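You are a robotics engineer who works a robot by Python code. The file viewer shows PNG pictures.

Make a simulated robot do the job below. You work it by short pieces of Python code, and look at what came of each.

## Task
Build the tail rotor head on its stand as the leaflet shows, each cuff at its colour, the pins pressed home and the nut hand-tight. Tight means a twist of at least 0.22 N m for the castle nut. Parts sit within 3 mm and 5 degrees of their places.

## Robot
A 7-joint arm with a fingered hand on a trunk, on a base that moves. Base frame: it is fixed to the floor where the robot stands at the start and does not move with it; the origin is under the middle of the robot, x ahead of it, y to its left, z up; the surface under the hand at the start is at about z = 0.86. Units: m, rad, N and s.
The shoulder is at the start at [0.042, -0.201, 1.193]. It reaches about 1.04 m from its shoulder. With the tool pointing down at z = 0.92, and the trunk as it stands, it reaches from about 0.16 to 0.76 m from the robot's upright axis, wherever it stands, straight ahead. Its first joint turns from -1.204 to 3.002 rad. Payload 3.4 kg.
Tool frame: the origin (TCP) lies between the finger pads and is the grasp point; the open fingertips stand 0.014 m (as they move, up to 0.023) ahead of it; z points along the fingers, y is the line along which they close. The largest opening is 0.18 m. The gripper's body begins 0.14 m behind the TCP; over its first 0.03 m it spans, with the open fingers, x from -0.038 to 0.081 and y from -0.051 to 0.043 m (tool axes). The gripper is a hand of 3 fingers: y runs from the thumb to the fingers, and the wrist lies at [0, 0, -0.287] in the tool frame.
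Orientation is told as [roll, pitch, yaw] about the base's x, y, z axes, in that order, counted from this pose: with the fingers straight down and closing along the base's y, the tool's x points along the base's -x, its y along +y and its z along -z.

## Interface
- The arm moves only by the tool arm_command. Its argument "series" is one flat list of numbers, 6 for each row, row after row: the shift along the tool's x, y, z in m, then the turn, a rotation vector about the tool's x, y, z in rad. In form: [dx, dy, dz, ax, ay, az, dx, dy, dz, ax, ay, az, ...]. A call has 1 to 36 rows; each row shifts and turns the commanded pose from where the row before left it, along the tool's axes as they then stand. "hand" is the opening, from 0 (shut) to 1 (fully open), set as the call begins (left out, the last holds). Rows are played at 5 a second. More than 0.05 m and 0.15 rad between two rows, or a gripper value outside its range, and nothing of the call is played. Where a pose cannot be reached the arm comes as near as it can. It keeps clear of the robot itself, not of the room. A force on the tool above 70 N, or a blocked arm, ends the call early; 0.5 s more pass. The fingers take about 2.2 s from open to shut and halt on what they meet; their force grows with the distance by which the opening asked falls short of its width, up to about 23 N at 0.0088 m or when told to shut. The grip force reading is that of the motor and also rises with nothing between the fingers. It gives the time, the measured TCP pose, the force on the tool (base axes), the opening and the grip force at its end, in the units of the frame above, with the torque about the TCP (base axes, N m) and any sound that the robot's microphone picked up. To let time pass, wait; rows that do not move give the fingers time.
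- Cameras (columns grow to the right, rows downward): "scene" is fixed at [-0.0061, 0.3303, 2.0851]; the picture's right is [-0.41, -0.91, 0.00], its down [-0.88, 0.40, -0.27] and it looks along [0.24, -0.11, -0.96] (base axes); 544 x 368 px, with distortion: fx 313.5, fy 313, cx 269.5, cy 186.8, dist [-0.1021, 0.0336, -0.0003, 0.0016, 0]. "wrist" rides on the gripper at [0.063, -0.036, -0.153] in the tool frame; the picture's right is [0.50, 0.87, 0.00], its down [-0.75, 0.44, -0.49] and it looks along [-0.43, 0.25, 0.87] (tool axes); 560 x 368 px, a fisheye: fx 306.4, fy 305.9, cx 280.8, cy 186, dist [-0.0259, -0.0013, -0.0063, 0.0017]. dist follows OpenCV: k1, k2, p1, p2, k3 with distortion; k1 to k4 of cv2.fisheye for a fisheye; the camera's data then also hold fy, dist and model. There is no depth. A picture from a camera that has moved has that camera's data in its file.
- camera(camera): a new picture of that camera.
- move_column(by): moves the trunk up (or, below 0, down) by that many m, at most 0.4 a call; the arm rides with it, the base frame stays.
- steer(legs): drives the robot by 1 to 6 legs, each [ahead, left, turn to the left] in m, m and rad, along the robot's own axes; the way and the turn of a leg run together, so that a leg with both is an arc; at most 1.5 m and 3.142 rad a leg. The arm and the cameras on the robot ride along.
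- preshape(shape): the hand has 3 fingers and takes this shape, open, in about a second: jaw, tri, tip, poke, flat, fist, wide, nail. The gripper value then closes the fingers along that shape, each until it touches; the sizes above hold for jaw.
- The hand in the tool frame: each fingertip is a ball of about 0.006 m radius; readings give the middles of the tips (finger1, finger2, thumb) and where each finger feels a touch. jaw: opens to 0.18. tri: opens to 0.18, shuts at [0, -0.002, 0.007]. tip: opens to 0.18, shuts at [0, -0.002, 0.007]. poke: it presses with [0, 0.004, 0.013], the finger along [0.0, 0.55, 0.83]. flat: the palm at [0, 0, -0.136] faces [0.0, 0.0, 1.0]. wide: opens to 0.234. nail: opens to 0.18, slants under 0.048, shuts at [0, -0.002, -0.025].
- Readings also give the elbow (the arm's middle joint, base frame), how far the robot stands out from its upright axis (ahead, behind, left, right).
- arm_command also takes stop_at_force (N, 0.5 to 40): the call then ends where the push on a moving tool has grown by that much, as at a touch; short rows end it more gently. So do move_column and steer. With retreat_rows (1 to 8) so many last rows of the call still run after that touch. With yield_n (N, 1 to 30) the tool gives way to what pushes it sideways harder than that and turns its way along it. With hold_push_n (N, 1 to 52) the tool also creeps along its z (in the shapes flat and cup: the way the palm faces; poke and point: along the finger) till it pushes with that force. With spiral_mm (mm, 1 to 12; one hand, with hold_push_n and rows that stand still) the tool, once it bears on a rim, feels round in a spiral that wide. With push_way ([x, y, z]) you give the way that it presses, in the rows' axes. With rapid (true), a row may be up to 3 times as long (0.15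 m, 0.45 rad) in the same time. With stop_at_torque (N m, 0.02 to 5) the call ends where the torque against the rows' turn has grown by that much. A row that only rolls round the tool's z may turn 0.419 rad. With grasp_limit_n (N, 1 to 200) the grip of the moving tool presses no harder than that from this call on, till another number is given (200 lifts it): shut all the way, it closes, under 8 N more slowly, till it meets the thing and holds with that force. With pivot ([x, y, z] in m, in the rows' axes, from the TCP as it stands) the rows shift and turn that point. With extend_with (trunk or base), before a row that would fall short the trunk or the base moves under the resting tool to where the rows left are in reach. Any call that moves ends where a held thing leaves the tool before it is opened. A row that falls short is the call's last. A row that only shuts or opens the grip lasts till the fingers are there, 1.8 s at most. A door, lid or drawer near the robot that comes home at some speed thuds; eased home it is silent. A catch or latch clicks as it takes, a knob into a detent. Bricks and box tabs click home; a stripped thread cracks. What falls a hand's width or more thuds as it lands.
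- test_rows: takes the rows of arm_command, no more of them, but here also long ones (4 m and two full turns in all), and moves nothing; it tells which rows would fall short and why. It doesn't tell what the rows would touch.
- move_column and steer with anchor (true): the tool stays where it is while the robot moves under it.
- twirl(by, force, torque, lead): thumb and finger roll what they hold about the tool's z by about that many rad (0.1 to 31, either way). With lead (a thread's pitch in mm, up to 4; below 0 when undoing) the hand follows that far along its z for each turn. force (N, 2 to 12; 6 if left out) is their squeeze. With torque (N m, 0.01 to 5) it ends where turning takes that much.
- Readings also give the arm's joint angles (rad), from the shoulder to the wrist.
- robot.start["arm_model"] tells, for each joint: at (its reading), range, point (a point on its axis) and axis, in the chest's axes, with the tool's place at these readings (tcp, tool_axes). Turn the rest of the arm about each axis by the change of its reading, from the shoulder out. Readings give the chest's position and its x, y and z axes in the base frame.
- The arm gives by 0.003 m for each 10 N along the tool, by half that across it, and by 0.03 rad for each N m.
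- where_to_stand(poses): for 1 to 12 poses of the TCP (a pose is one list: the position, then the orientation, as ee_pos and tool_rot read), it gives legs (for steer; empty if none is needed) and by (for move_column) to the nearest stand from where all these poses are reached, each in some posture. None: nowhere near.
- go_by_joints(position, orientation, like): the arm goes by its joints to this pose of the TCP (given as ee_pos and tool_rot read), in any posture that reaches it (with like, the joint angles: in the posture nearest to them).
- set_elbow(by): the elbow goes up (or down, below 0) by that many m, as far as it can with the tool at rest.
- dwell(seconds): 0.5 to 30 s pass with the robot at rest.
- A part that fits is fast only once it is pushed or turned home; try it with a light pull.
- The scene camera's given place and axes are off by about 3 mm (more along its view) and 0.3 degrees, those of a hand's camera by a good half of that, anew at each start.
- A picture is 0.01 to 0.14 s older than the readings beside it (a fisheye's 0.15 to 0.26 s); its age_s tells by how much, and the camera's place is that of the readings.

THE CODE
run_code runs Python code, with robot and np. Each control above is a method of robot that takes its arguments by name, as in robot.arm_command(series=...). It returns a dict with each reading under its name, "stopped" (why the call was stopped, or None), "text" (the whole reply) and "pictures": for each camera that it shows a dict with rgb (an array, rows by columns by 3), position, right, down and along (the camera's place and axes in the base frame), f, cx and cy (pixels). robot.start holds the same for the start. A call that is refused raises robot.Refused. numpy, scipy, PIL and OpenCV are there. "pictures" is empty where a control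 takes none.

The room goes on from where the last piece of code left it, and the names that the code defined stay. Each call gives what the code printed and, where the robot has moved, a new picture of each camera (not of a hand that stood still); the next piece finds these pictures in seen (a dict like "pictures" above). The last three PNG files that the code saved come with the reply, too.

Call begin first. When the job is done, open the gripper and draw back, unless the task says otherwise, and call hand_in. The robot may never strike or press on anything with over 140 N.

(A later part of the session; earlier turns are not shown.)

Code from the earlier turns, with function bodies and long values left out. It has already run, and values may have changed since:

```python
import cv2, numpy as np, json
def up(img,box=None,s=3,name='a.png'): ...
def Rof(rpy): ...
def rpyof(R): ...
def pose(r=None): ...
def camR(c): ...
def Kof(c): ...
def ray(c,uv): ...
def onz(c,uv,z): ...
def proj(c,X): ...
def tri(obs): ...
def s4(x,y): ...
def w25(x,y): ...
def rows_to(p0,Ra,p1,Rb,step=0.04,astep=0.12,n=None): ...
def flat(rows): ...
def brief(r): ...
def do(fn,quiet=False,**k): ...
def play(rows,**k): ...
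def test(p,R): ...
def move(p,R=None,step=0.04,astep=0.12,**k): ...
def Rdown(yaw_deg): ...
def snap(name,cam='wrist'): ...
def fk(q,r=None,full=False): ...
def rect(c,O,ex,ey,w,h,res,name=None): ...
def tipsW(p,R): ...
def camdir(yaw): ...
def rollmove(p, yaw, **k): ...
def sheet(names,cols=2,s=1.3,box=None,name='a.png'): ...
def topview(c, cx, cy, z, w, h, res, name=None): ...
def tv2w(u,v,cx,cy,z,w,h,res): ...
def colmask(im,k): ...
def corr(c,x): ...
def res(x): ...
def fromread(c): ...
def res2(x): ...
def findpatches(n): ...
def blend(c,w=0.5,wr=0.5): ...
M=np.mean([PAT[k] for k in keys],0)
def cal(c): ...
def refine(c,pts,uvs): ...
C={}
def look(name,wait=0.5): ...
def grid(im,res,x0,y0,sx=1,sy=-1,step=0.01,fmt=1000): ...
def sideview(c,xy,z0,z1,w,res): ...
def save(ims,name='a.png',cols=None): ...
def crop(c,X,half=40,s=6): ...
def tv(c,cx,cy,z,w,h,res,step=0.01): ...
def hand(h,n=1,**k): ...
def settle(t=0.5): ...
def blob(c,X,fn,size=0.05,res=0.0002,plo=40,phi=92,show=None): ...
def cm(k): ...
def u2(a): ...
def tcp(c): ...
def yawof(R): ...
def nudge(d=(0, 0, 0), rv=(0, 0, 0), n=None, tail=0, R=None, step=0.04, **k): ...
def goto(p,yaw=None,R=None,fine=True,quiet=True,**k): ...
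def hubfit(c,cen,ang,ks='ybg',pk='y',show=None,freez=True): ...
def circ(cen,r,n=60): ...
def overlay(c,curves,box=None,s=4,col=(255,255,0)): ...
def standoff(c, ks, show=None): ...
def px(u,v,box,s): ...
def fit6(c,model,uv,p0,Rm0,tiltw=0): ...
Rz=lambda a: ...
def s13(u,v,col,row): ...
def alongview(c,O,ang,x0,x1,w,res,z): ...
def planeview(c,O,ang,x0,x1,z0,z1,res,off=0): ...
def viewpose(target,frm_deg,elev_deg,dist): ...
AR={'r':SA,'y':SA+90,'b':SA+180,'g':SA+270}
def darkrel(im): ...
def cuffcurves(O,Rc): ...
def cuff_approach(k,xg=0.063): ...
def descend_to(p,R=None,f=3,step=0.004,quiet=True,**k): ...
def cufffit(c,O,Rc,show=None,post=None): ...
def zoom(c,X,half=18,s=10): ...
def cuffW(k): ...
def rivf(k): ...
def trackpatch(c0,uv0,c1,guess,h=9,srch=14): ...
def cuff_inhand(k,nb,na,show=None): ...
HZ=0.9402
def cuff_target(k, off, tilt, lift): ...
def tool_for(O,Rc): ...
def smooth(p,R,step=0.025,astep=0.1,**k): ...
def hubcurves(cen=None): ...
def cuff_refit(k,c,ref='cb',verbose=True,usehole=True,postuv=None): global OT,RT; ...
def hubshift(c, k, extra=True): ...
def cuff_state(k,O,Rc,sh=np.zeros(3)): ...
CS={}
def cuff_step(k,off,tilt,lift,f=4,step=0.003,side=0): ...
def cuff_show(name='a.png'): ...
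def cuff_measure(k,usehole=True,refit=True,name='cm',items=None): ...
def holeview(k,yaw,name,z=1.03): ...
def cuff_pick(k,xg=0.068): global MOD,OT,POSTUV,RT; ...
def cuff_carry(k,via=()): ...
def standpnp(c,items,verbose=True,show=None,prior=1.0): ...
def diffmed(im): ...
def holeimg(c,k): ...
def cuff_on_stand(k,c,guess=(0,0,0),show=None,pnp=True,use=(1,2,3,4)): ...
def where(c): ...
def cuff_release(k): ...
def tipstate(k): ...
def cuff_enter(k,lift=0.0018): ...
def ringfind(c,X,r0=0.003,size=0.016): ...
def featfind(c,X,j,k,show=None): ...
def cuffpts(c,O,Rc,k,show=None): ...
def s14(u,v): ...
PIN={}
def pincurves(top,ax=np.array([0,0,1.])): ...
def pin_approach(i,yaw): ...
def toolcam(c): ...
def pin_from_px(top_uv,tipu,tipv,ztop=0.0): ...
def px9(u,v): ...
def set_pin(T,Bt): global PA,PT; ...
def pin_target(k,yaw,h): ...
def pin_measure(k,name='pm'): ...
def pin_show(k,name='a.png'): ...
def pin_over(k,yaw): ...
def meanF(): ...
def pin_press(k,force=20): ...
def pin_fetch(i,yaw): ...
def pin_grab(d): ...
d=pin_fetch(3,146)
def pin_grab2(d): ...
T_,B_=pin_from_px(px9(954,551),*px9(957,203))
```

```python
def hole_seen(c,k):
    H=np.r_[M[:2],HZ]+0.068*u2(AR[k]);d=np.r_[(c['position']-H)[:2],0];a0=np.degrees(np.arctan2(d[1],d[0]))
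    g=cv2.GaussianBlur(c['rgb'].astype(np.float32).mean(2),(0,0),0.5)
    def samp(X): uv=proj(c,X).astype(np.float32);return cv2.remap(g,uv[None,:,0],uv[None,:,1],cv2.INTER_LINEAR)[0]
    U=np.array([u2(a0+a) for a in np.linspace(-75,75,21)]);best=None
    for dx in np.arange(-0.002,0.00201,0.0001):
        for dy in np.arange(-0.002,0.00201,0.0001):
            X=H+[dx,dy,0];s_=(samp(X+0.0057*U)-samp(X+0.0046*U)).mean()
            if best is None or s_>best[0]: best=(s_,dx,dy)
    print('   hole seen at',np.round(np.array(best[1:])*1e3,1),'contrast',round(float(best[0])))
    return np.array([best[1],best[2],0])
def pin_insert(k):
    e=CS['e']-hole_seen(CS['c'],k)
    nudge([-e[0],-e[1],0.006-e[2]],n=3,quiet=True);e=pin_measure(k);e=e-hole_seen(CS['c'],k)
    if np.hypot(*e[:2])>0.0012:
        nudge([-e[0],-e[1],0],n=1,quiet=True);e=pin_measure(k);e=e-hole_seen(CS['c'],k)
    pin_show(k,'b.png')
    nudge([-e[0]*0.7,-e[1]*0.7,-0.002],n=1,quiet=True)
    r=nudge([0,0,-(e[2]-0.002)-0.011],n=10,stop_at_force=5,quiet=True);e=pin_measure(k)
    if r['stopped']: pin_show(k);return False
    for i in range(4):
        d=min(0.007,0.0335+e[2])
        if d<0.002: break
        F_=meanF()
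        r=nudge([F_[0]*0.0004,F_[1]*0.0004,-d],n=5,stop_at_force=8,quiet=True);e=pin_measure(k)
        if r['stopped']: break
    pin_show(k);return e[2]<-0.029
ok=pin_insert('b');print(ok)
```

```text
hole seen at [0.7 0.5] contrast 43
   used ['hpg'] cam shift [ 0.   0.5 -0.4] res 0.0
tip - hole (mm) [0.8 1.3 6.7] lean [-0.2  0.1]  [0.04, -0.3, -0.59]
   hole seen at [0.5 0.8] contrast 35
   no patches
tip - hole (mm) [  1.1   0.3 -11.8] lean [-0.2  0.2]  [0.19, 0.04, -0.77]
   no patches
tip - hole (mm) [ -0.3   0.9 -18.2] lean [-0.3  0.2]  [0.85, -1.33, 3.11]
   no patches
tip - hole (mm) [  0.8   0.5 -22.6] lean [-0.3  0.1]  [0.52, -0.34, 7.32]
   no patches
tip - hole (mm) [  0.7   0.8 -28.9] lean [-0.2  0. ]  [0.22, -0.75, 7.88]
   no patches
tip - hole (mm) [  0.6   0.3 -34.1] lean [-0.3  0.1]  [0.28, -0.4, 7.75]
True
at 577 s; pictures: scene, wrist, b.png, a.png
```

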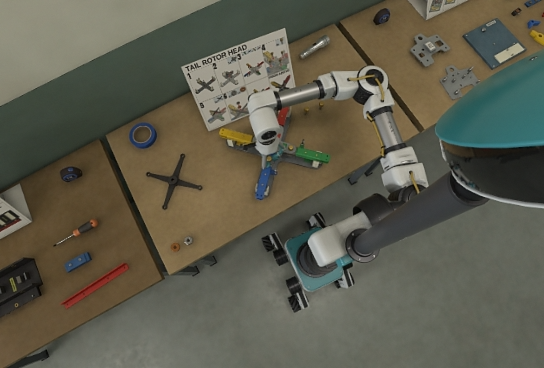

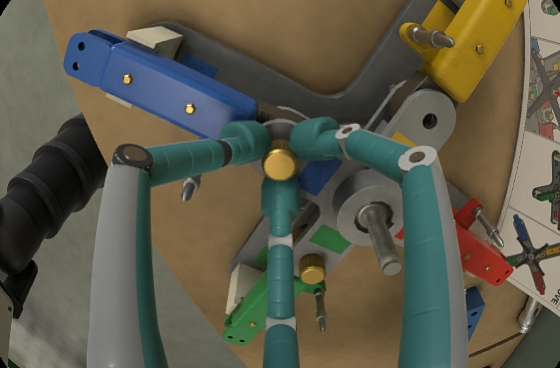

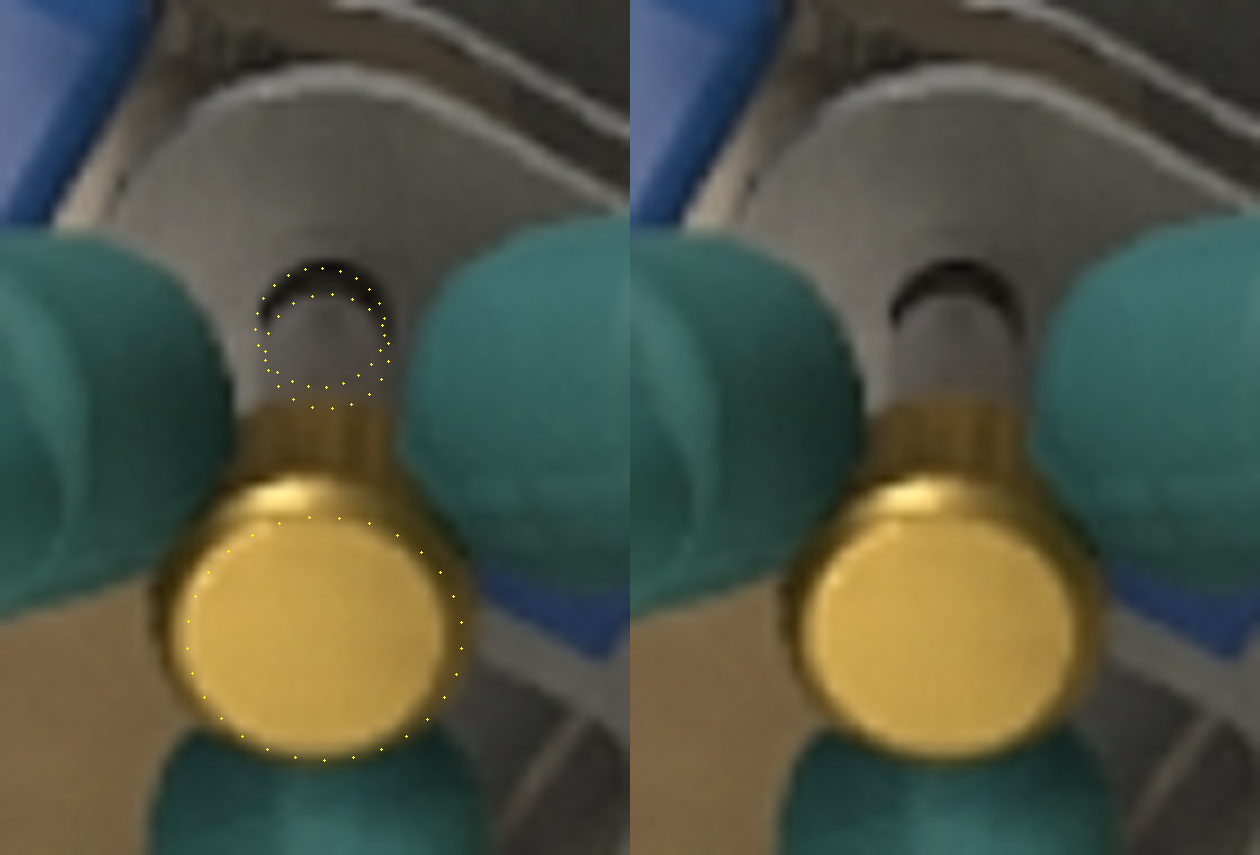

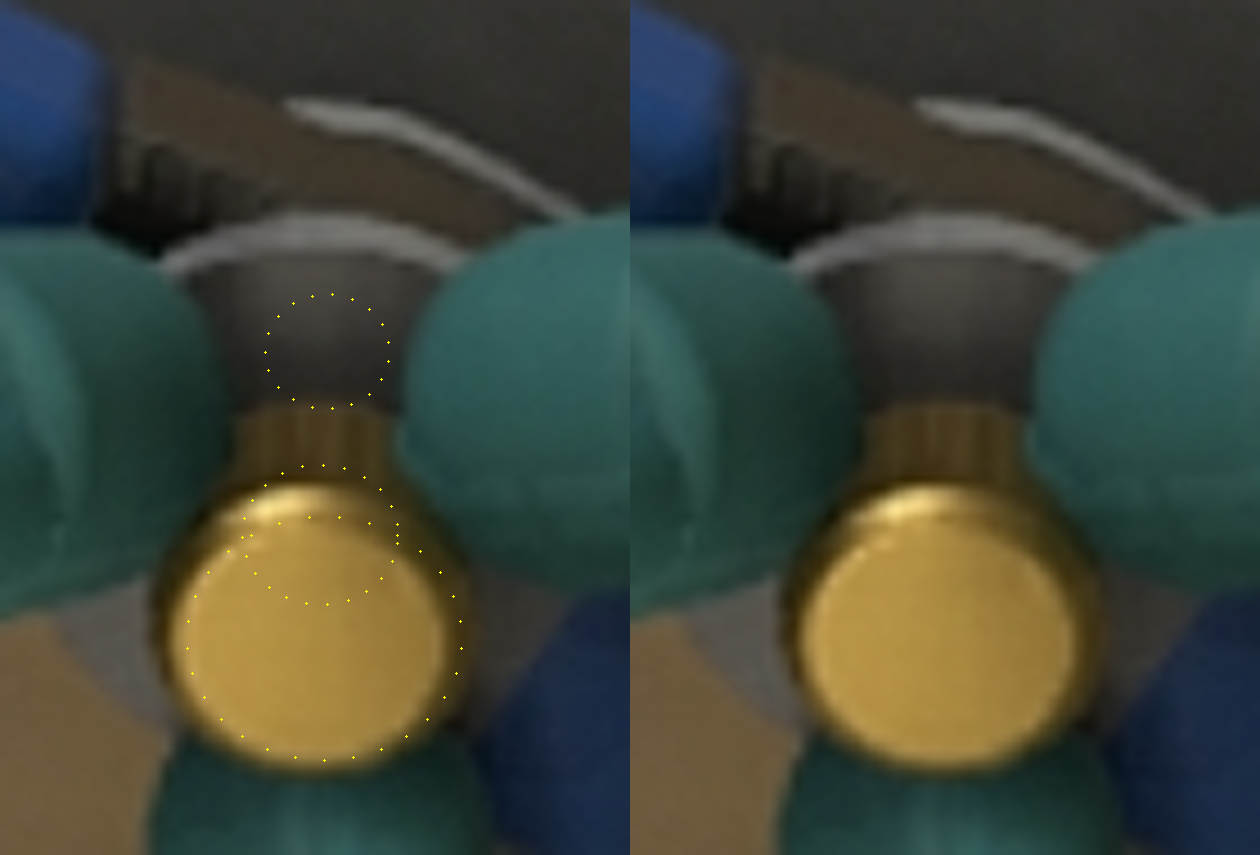

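```python
pin_press('b')
d=pin_fetch(2,118)
```

```text
t 587.4 pos [0.3811, 0.1582, 0.9764] rot [0.004, 0.0, -2.258] F [-0.1, -0.3, 0.5] T [-0.01, -0.02, 0.01] w 0.0 gf 22.8 stop stopped in row 7: the force on the tool changed by as much as was asked; the commanded pose now lies on the row's line, as far along as the tool got
   | joints allow a turn about the tool's z of: [4.014, -1.92]
   | stopped in row 7: the force on the tool changed by as much as was asked; the commanded pose now lies on the row's line, as far along as the tool got
touch at [0.3812 0.1581 0.9765] [ 0.08 -0.19 -0.02]
[0.3812 0.1579 0.9762] [0.   0.49 4.21] [0.0004, -0.0012, 0.006] []
[0.3811 0.1571 0.9757] [ 0.92 -0.1   5.94] [0.0004, -0.0012, 0.006] []
[0.3804 0.1576 0.9734] [ 0.56 -0.85  7.64] [0.0004, -0.0012, 0.006] []
[0.3805 0.1575 0.9721] [ 1.59 -1.12  8.08] [0.0004, -0.0012, 0.006] []
[0.3805 0.1575 0.9721] [ 1.27 -0.78  8.16] [0.0004, -0.0012, 0.006] []
[0.3801 0.1584 0.9707] [ 1.67 -0.78 11.93] [0.0004, -0.0012, 0.006] []
[0.3802 0.1583 0.9706] [ 1.16 -0.36 12.58] [0.0004, -0.0012, 0.006] []
[0.3804 0.1582 0.9703] [ 1.09 -0.36 17.24] [-0.0002, -0.0015, 0.0056] []
[-0.0006  0.      0.0018]
top seen [ 0.5355 -0.1547  0.909 ] 196 minus tcp [ 0.1257  1.3044 -1.8328]
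at 612 s; pictures: scene, wrist, b.png, a.png
```

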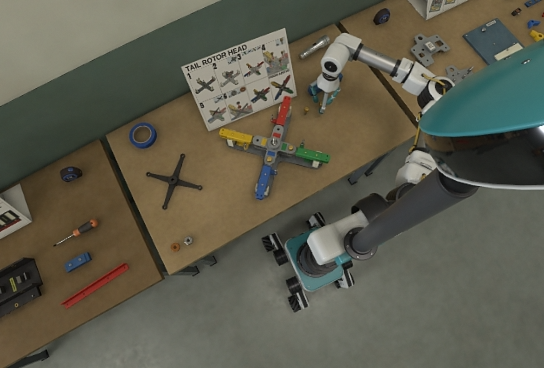

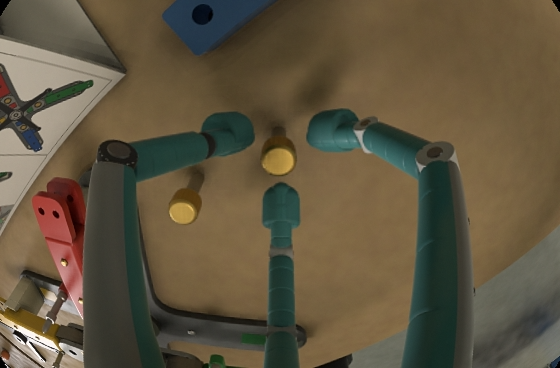

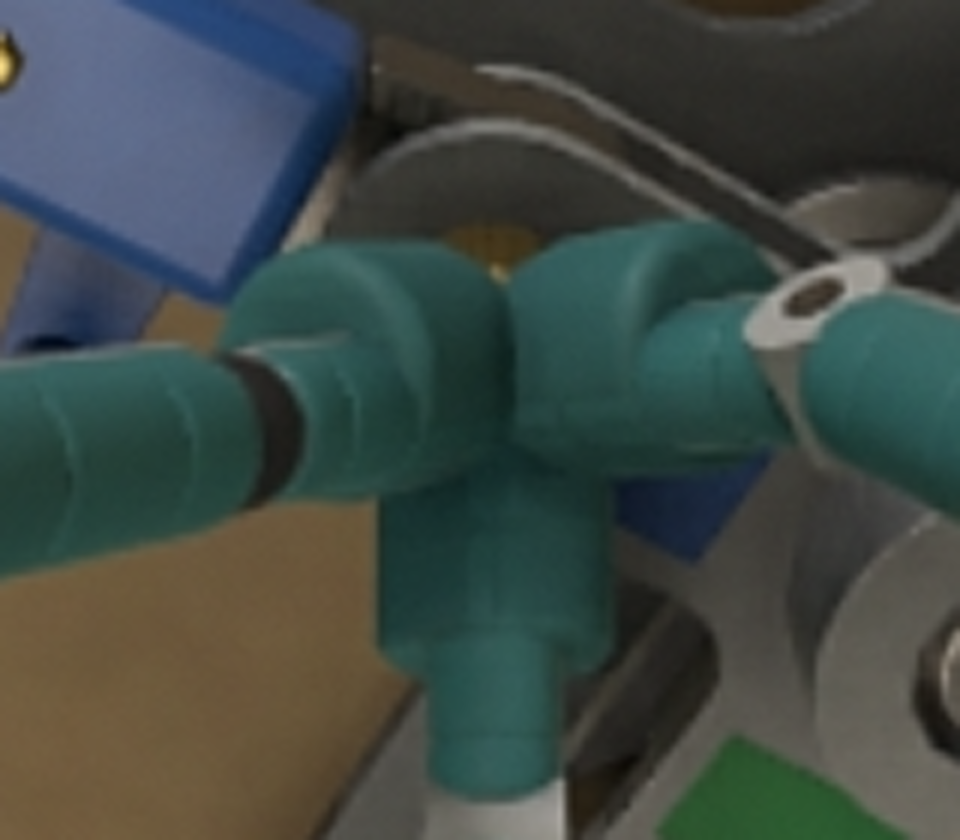

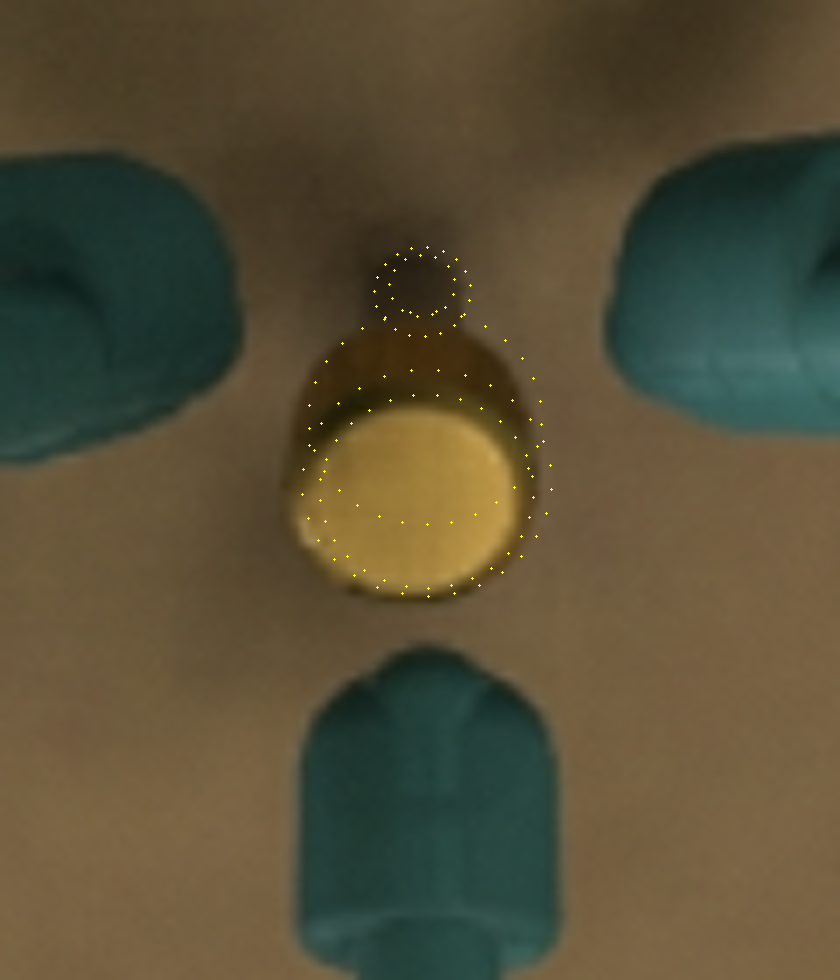

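```python
pin_grab(d+[0,0,0.0003])
```

```text
0.0168 [[0.0119, 0.007, 0.0068], [-0.0124, 0.0069, 0.007], [0.0005, -0.0129, 0.0071]]
at 618 s; pictures: scene, wrist, a.png
```

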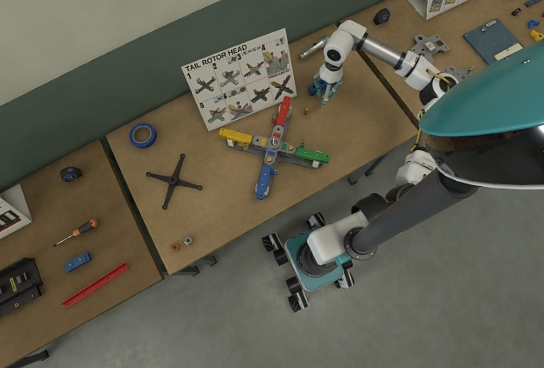

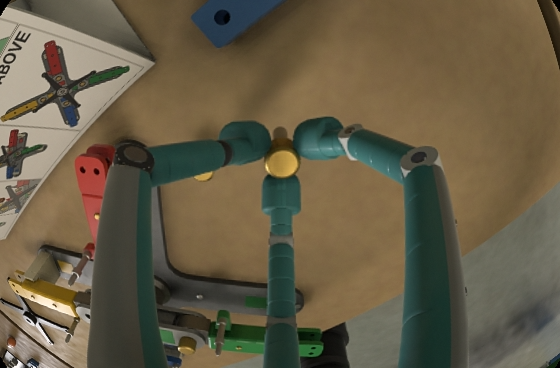

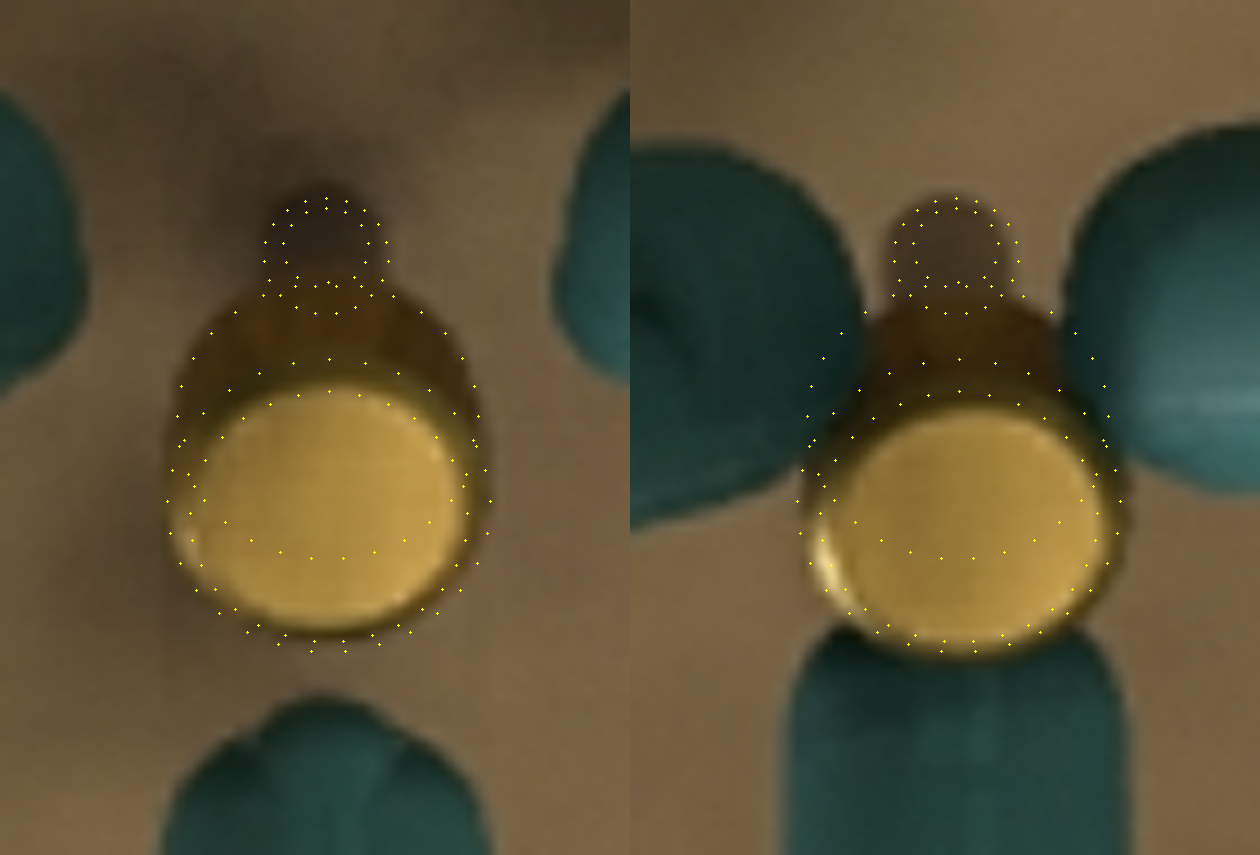

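```python
T_,B_=pin_from_px(px9(970,529),*px9(948,192),ztop=-0.0005);print(T_,B_);set_pin(T_,B_)
pin_over('y',140.8)
ok=pin_insert('y');print(ok)
```

```text
[-0.0009 -0.0007 -0.0005] [ 0.0003  0.0006 -0.0485]
lean 2.1029239721141337
   used ['hpb'] cam shift [-0.4 -0.7  0.3] res 0.1
tip - hole (mm) [ 1.5 -1.  13.4] lean [0.1 0.5]  [-0.43, 0.27, -0.78]
   hole seen at [ 0.8 -0.8] contrast 46
   used ['hpb'] cam shift [-0.4 -1.1  0.4] res 0.1
tip - hole (mm) [-0.7 -1.3  5.7] lean [0.1 0.5]  [0.23, -0.18, -0.51]
   hole seen at [ 0.6 -1. ] contrast 35
   used ['hpb'] cam shift [-0.7 -1.   0.6] res 0.1
tip - hole (mm) [ 0.6 -1.5  5.1] lean [0.1 0.5]  [0.0, -0.09, -0.5]
   hole seen at [ 0.3 -1.1] contrast 33
   used ['hpb'] cam shift [-0.3 -0.3  0.3] res 0.0
tip - hole (mm) [ 1.3 -0.6 -9.8] lean [0.1 0.5]  [-0.2, -0.44, -0.26]
   used ['hpb'] cam shift [-0.2 -0.8  0.2] res 0.1
tip - hole (mm) [  0.6  -1.1 -15.5] lean [0.  0.4]  [-0.66, -0.69, 4.1]
   used ['hpb'] cam shift [-0.2 -1.   0.3] res 0.1
tip - hole (mm) [  0.4  -1.2 -22.4] lean [-0.   0.4]  [-0.69, -0.65, 7.34]
   used ['hpb'] cam shift [ 0.1 -0.8  0. ] res 0.0
tip - hole (mm) [  0.9  -1.3 -27.4] lean [-0.   0.4]  [-0.54, -0.57, 7.87]
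   used ['hpb'] cam shift [-0.  -1.1  0.2] res 0.1
tip - hole (mm) [  0.6  -1.3 -33.9] lean [-0.   0.4]  [0.22, -0.63, 8.02]
True
at 640 s; pictures: scene, wrist, b.png, a.png
```

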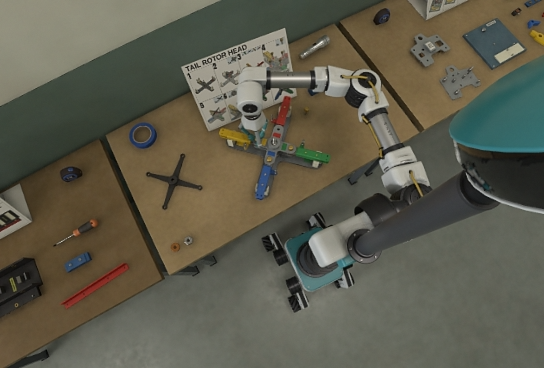

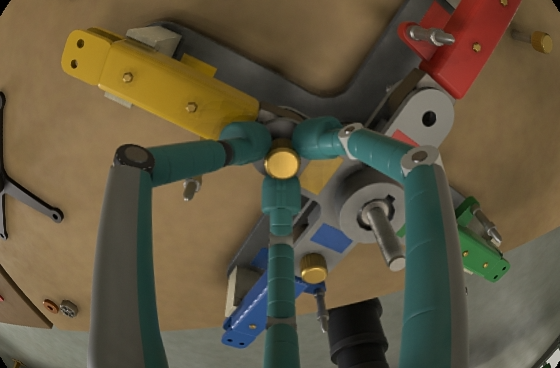

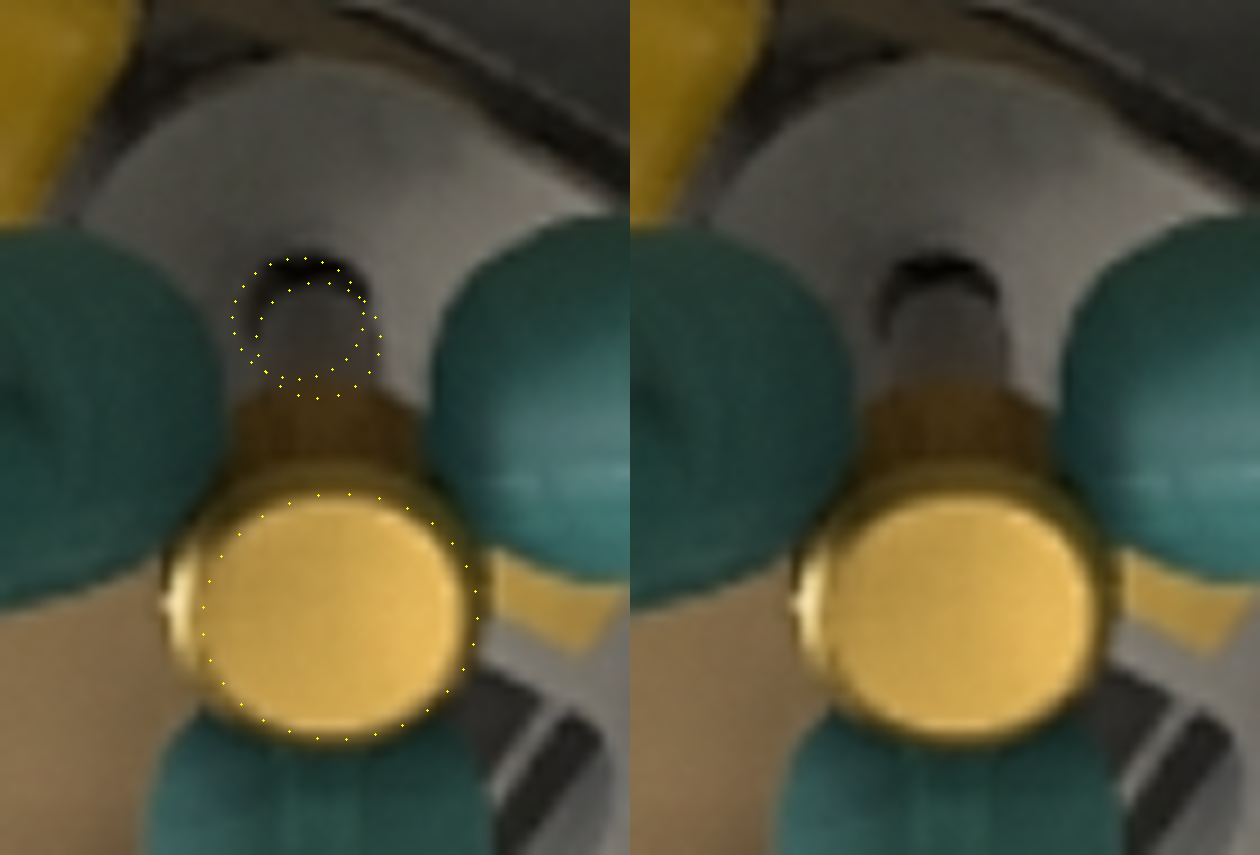

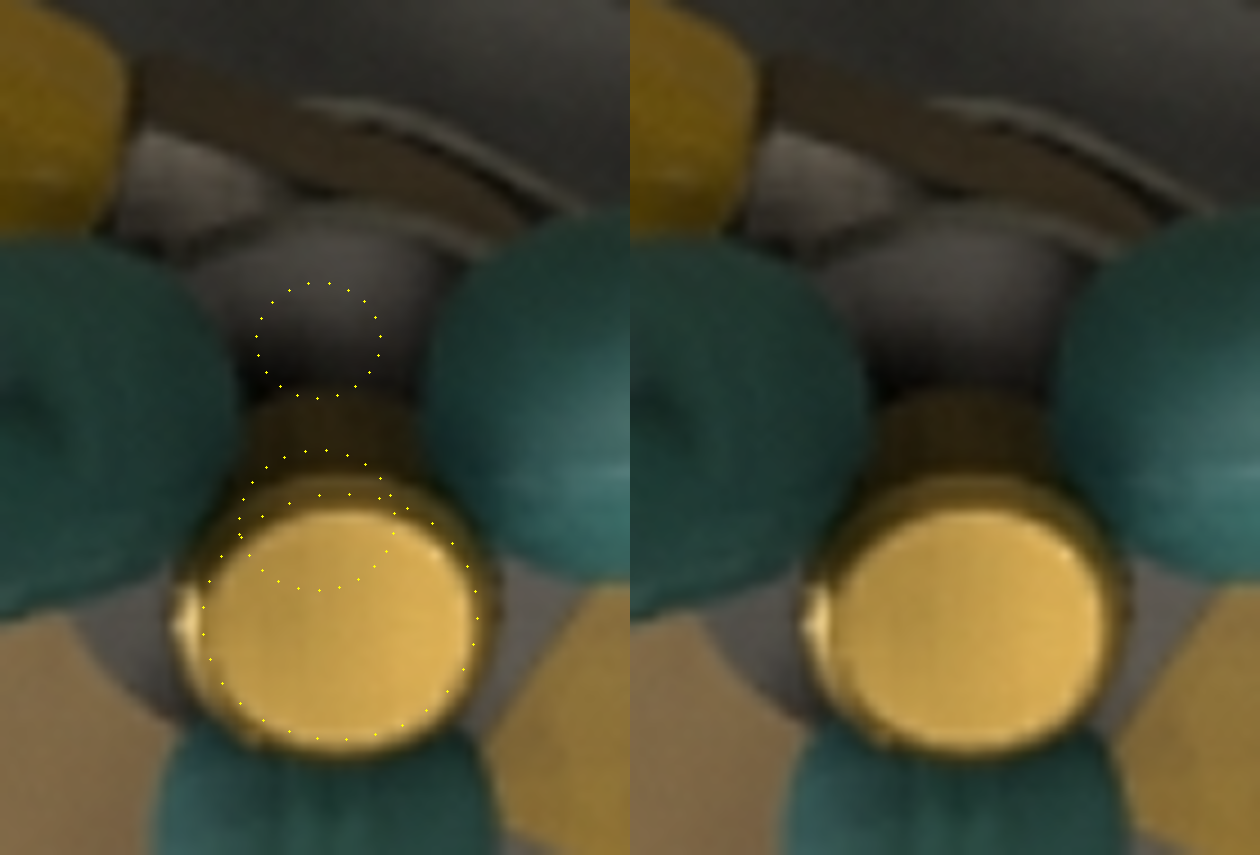

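```python
pin_press('y')
d=pin_fetch(1,188)
```

```text
t 649.8 pos [0.4767, 0.1681, 0.9753] rot [0.002, 0.0, 2.459] F [-0.5, 0.3, 0.9] T [0.0, -0.03, 0.0] w 0.0 gf 23.1 stop stopped in row 8: the force on the tool changed by as much as was asked; the commanded pose now lies on the row's line, as far along as the tool got
   | joints allow a turn about the tool's z of: [2.618, -3.316]
   | stopped in row 8: the force on the tool changed by as much as was asked; the commanded pose now lies on the row's line, as far along as the tool got
touch at [0.4775 0.167  0.9759] [ 0.06 -0.18  0.46]
[0.4766 0.1677 0.975 ] [0.32 0.   3.53] [-0.0002, -0.001, 0.0062] []
[0.4767 0.1679 0.9749] [-0.89 -0.25  5.9 ] [-0.0002, -0.001, 0.0062] []
[0.4766 0.1678 0.9746] [-0.76 -0.06  7.91] [-0.0002, -0.001, 0.0062] []
[0.4768 0.1672 0.974 ] [-0.99 -0.01  7.24] [-0.0002, -0.001, 0.0062] []
[0.4773 0.1667 0.9728] [-0.8  -0.14  7.37] [-0.0002, -0.001, 0.0062] []
[0.4774 0.1669 0.9725] [-0.62 -1.2   9.5 ] [-0.0002, -0.001, 0.0062] []
[0.4772 0.1667 0.9723] [ 0.52  0.02 11.69] [-0.0002, -0.001, 0.0062] []
[0.477  0.1668 0.971 ] [-0.53 -1.06 15.26] [-0.0002, -0.001, 0.0062] []
[ 0.0008  0.0002 -0.0006]
top seen [ 0.538  -0.0844  0.909 ] 199 minus tcp [-1.0228  0.2861  0.5804]
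at 672 s; pictures: scene, wrist, b.png, a.png
```

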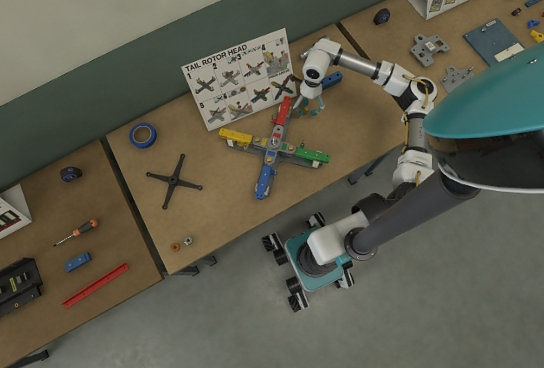

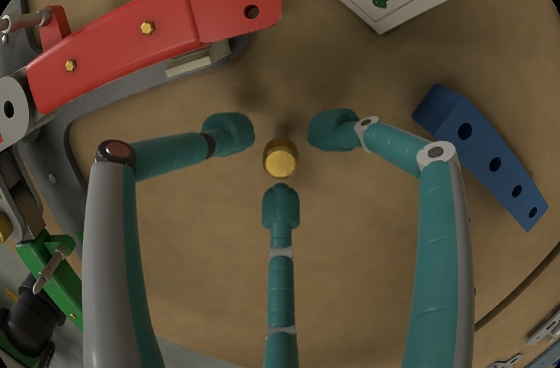

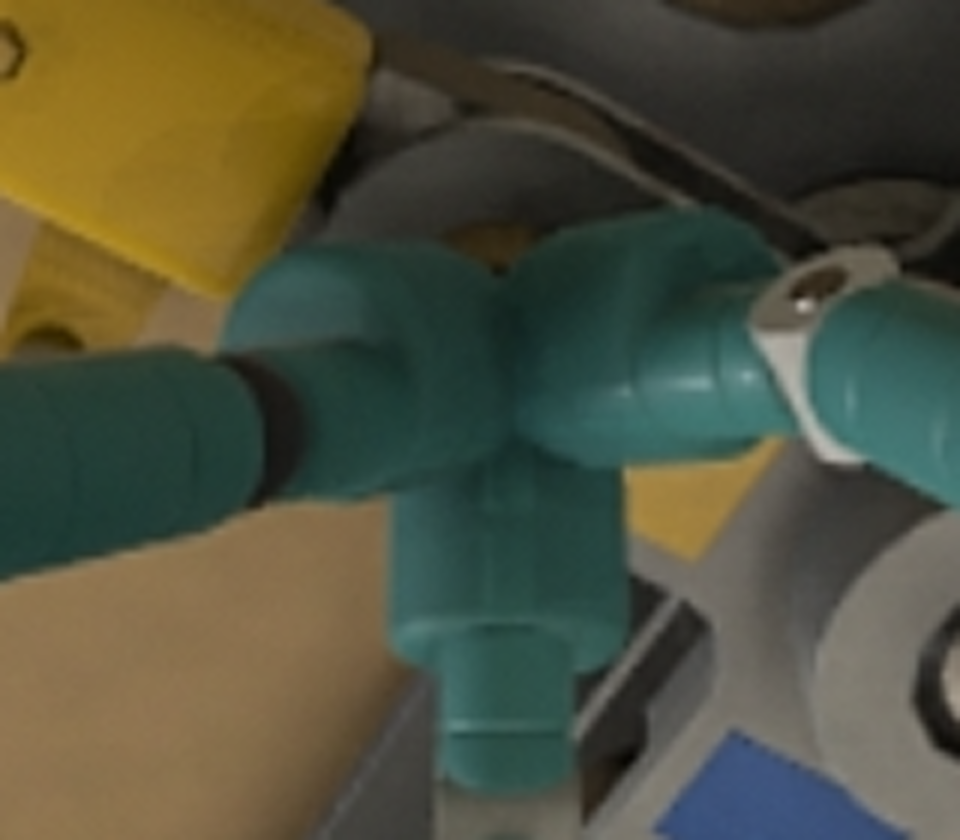

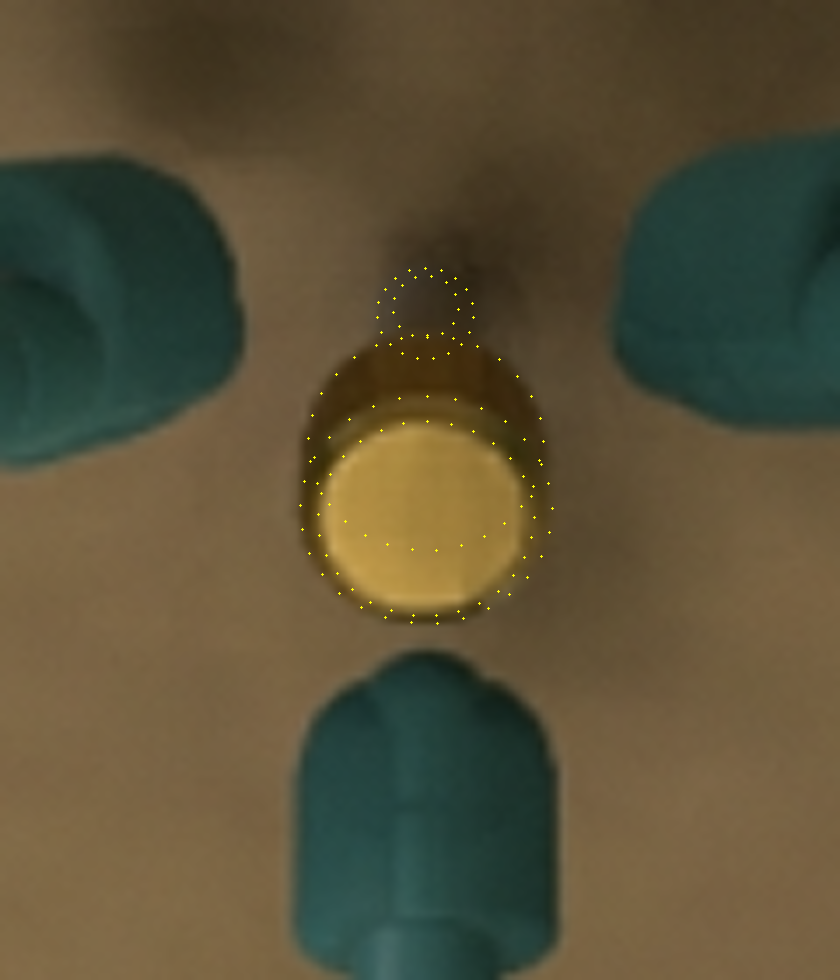

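```python
pin_grab(d*0.6+[0,0,0.0003])
```

```text
0.018 [[0.0115, 0.0064, 0.0066], [-0.0121, 0.0072, 0.007], [0.0001, -0.013, 0.006]]
at 678 s; pictures: scene, wrist, a.png
```

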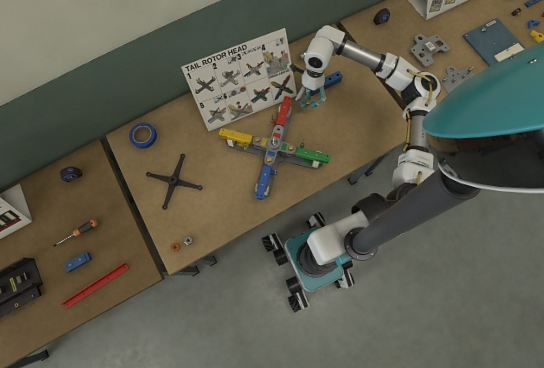

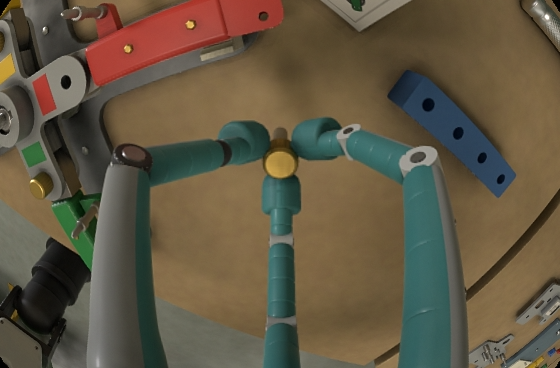

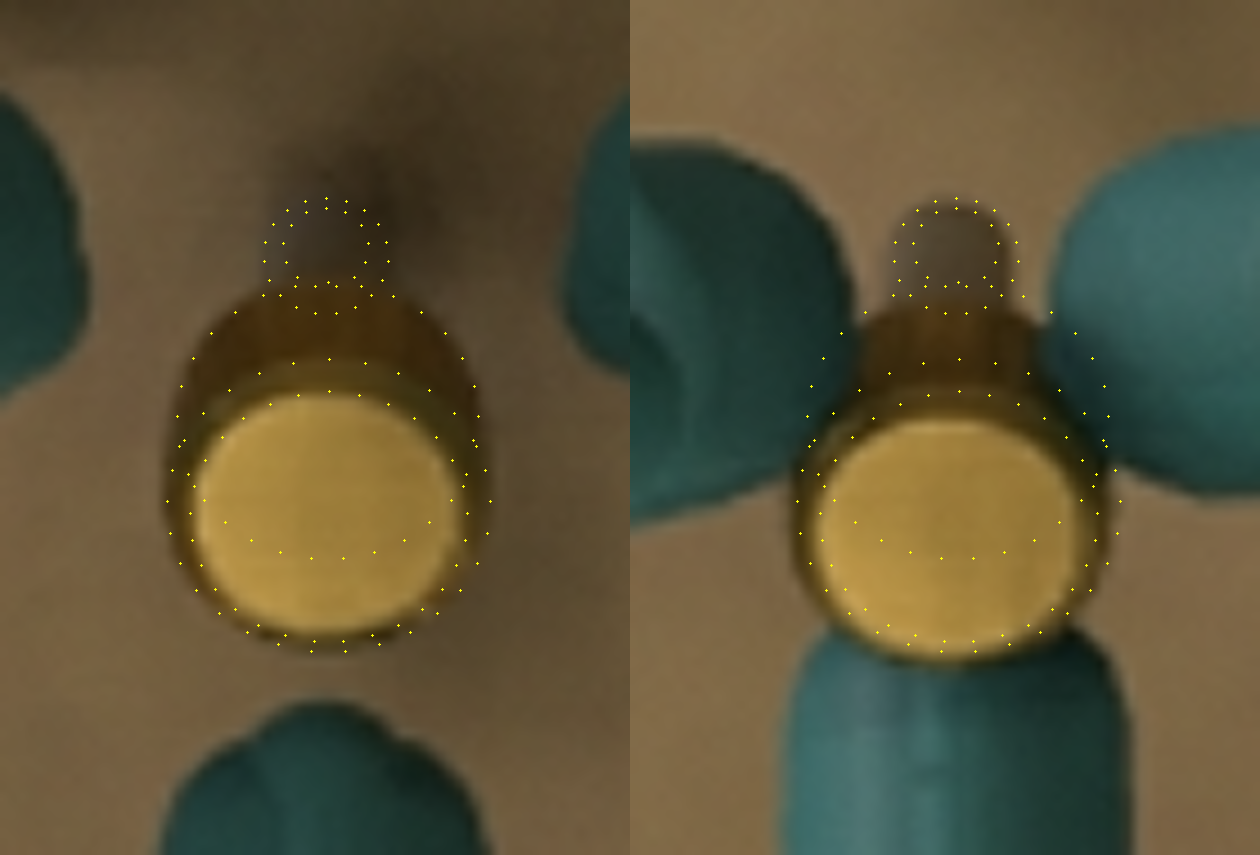

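```python
T_,B_=pin_from_px(px9(946,538),*px9(949,198),ztop=0);print(T_,B_);set_pin(T_,B_)
pin_over('r',170.8)
ok=pin_insert('r');print(ok)
```

```text
[-0.0013  0.0008  0.    ] [-0.      0.0005 -0.048 ]
lean 1.5202791190871188
   used ['hpg', 'hpy'] cam shift [-0.3  0.   0.2] res 0.3
tip - hole (mm) [ 0.6 -1.3 12.2] lean [-0.1  0.1]  [-0.02, -0.19, -0.46]
   hole seen at [-0.2 -0.3] contrast 38
   used ['hpg', 'hpy'] cam shift [ 0.1  0.3 -0.4] res 0.3
tip - hole (mm) [-0.8  0.4  6. ] lean [-0.1  0. ]  [0.05, 0.21, -0.8]
   hole seen at [-0.4  0.1] contrast 31
   used ['hpg'] cam shift [-0.   0.1  0. ] res 0.0
tip - hole (mm) [ -1.1  -0.3 -10.1] lean [-0.1  0.1]  [0.77, 0.38, -0.06]
   no patches
tip - hole (mm) [ -0.5   0.6 -16.5] lean [-0.1  0.1]  [-0.48, -1.06, 2.48]
   no patches
tip - hole (mm) [ -0.8   0.1 -21.2] lean [-0.2  0.1]  [-0.39, -0.12, 5.0]
   no patches
tip - hole (mm) [ -0.7  -0.8 -28.5] lean [-0.2  0. ]  [-0.11, -0.98, 7.55]
   no patches
tip - hole (mm) [ -0.5  -0.  -33.4] lean [-0.2 -0. ]  [0.27, -0.58, 7.04]
True
at 698 s; pictures: scene, wrist, b.png, a.png
```

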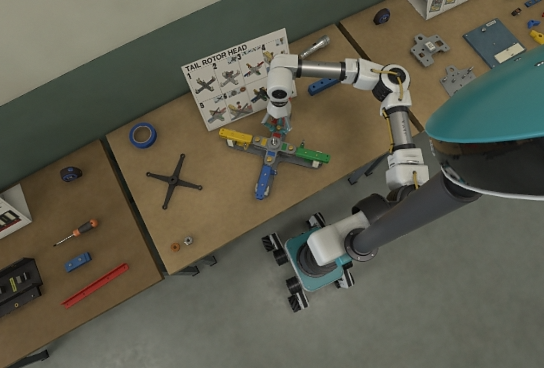

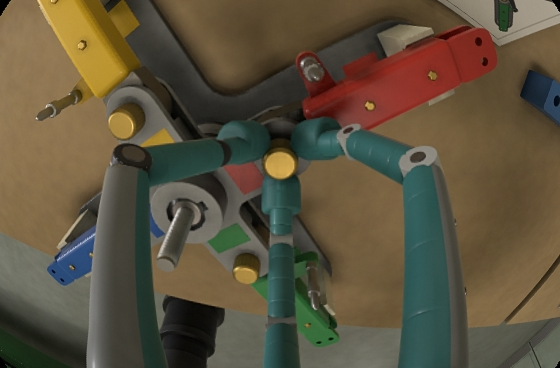

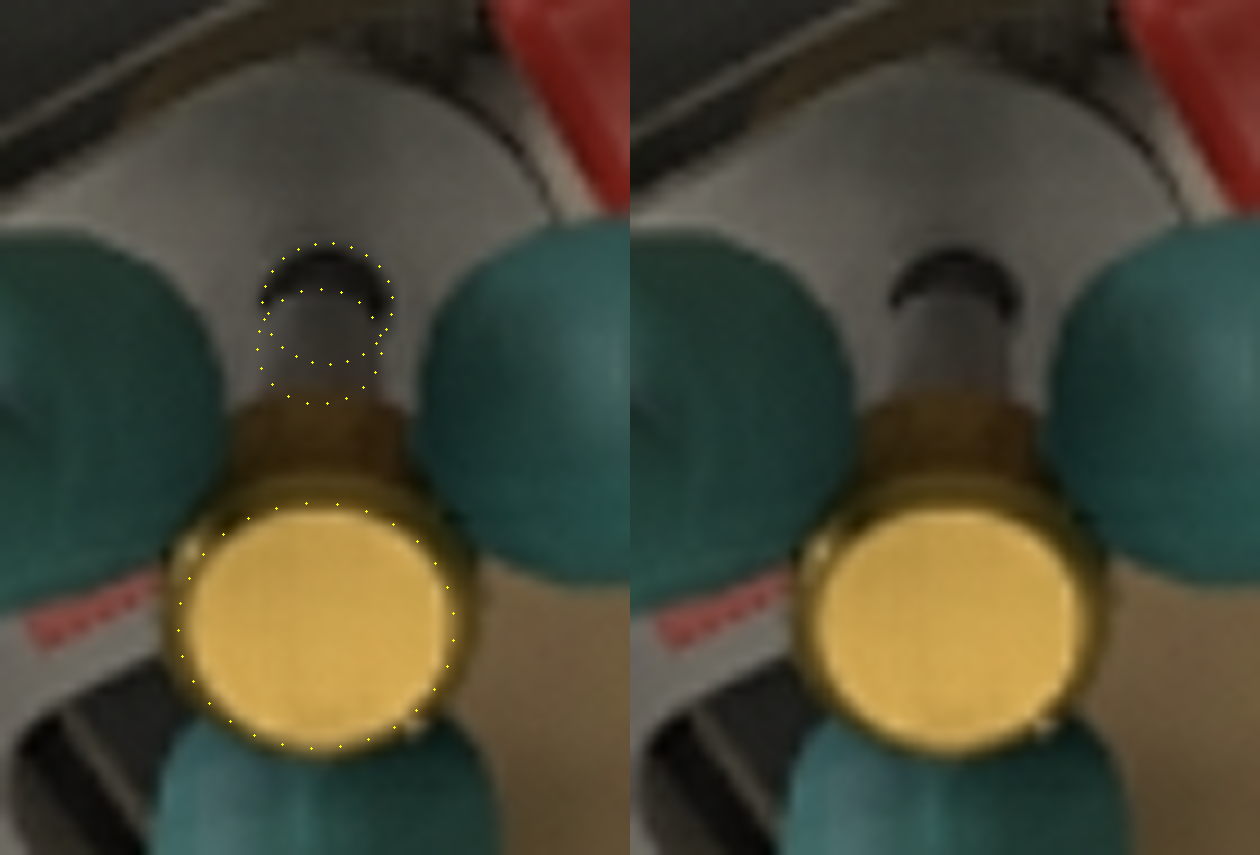

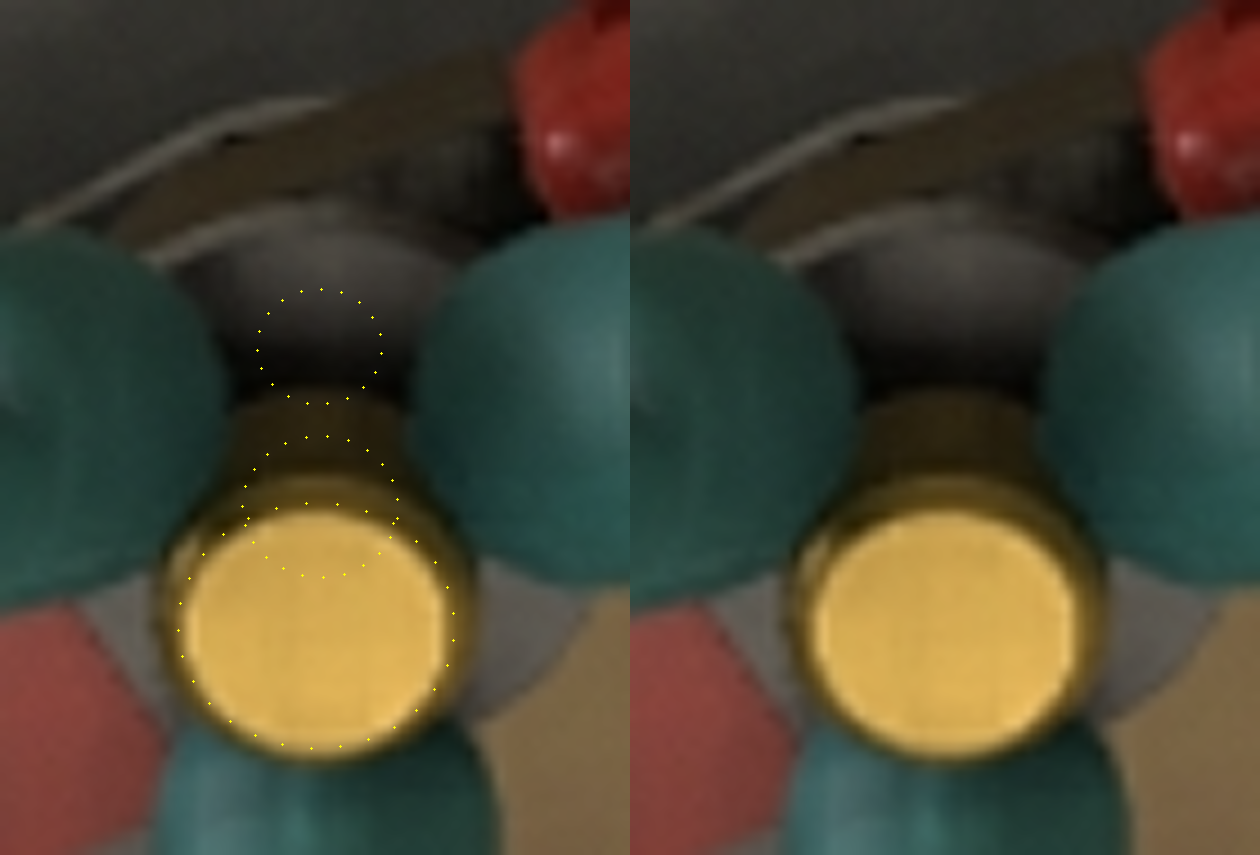

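```python
pin_press('r')
def repress(k,yaw,force=24):
    p,R=pose();goto([p[0],p[1],1.035],R=R,fine=False)
    H=np.r_[M[:2],0]+0.068*u2(AR[k]);goto(H+[0,0,1.035],yaw,fine=False);goto(H+[0,0,0.979],yaw)
    nudge([0,0,-0.010],n=6,quiet=True);out=[]
    for i in range(8):
        c=look('pp');out.append((round(tcp(c)[0][2],4),round(meanF()[2],1)))
        if meanF()[2]>force: break
        nudge([0,0,-0.0025],n=2,quiet=True)
    print(k,[(float(a),float(b)) for a,b in out]);nudge([0,0,0.035],n=4,quiet=True)
for k,yaw in [('r',170.8),('y',140.8),('b',110.8),('g',80.8)]: repress(k,yaw)
```

```text
t 708.5 pos [0.4876, 0.0723, 0.9759] rot [0.001, 0.002, 2.975] F [-1.2, -1.5, 1.0] T [-0.02, 0.01, -0.04] w 0.0 gf 23.1 stop stopped in row 7: the force on the tool changed by as much as was asked; the commanded pose now lies on the row's line, as far along as the tool got
   | joints allow a turn about the tool's z of: [3.316, -2.618]
   | stopped in row 7: the force on the tool changed by as much as was asked; the commanded pose now lies on the row's line, as far along as the tool got
touch at [0.4872 0.0711 0.9756] [-0.21 -0.19  1.12]
[0.4873 0.0713 0.9754] [-0.54 -0.44  3.67] [0.0001, -0.0035, 0.0061] []
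[0.4878 0.0714 0.9751] [-0.47 -0.93  6.2 ] [0.0001, -0.0035, 0.0061] []
[0.4866 0.0716 0.9748] [ 0.86 -0.75  7.26] [0.0001, -0.0035, 0.0061] []
[0.487  0.0701 0.9733] [ 0.28 -0.37  7.3 ] [0.0001, -0.0035, 0.0061] []
[0.4874 0.0705 0.9721] [ 0.11 -0.29  8.28] [0.0001, -0.0035, 0.0061] []
[0.4874 0.0704 0.9719] [0.14 0.29 9.93] [0.0001, -0.0035, 0.0061] []
[0.4878 0.0705 0.9716] [-1.18 -1.02 12.12] [0.0001, -0.0035, 0.0061] []
[0.4868 0.071  0.9712] [ 0.22 -0.75 15.64] [0.0001, -0.0035, 0.0061] []
r [(0.9721, 8.7), (0.9719, 12.5), (0.9706, 13.7), (0.9703, 18.3), (0.9701, 22.6), (0.9699, 28.3)]
y [(0.9716, 4.5), (0.9715, 8.1), (0.9717, 13.6), (0.9716, 17.6), (0.9701, 21.3), (0.9699, 26.1)]
b [(0.9696, -0.1), (0.9692, 4.5), (0.9687, 10.4), (0.9684, 13.8), (0.9678, 19.0), (0.9674, 21.9), (0.9664, 24.0)]
g [(0.9703, 2.7), (0.9694, 8.5), (0.9692, 11.0), (0.9683, 14.1), (0.968, 16.9), (0.9671, 21.8), (0.9669, 25.8)]
at 795 s; pictures: scene, wrist, b.png
```

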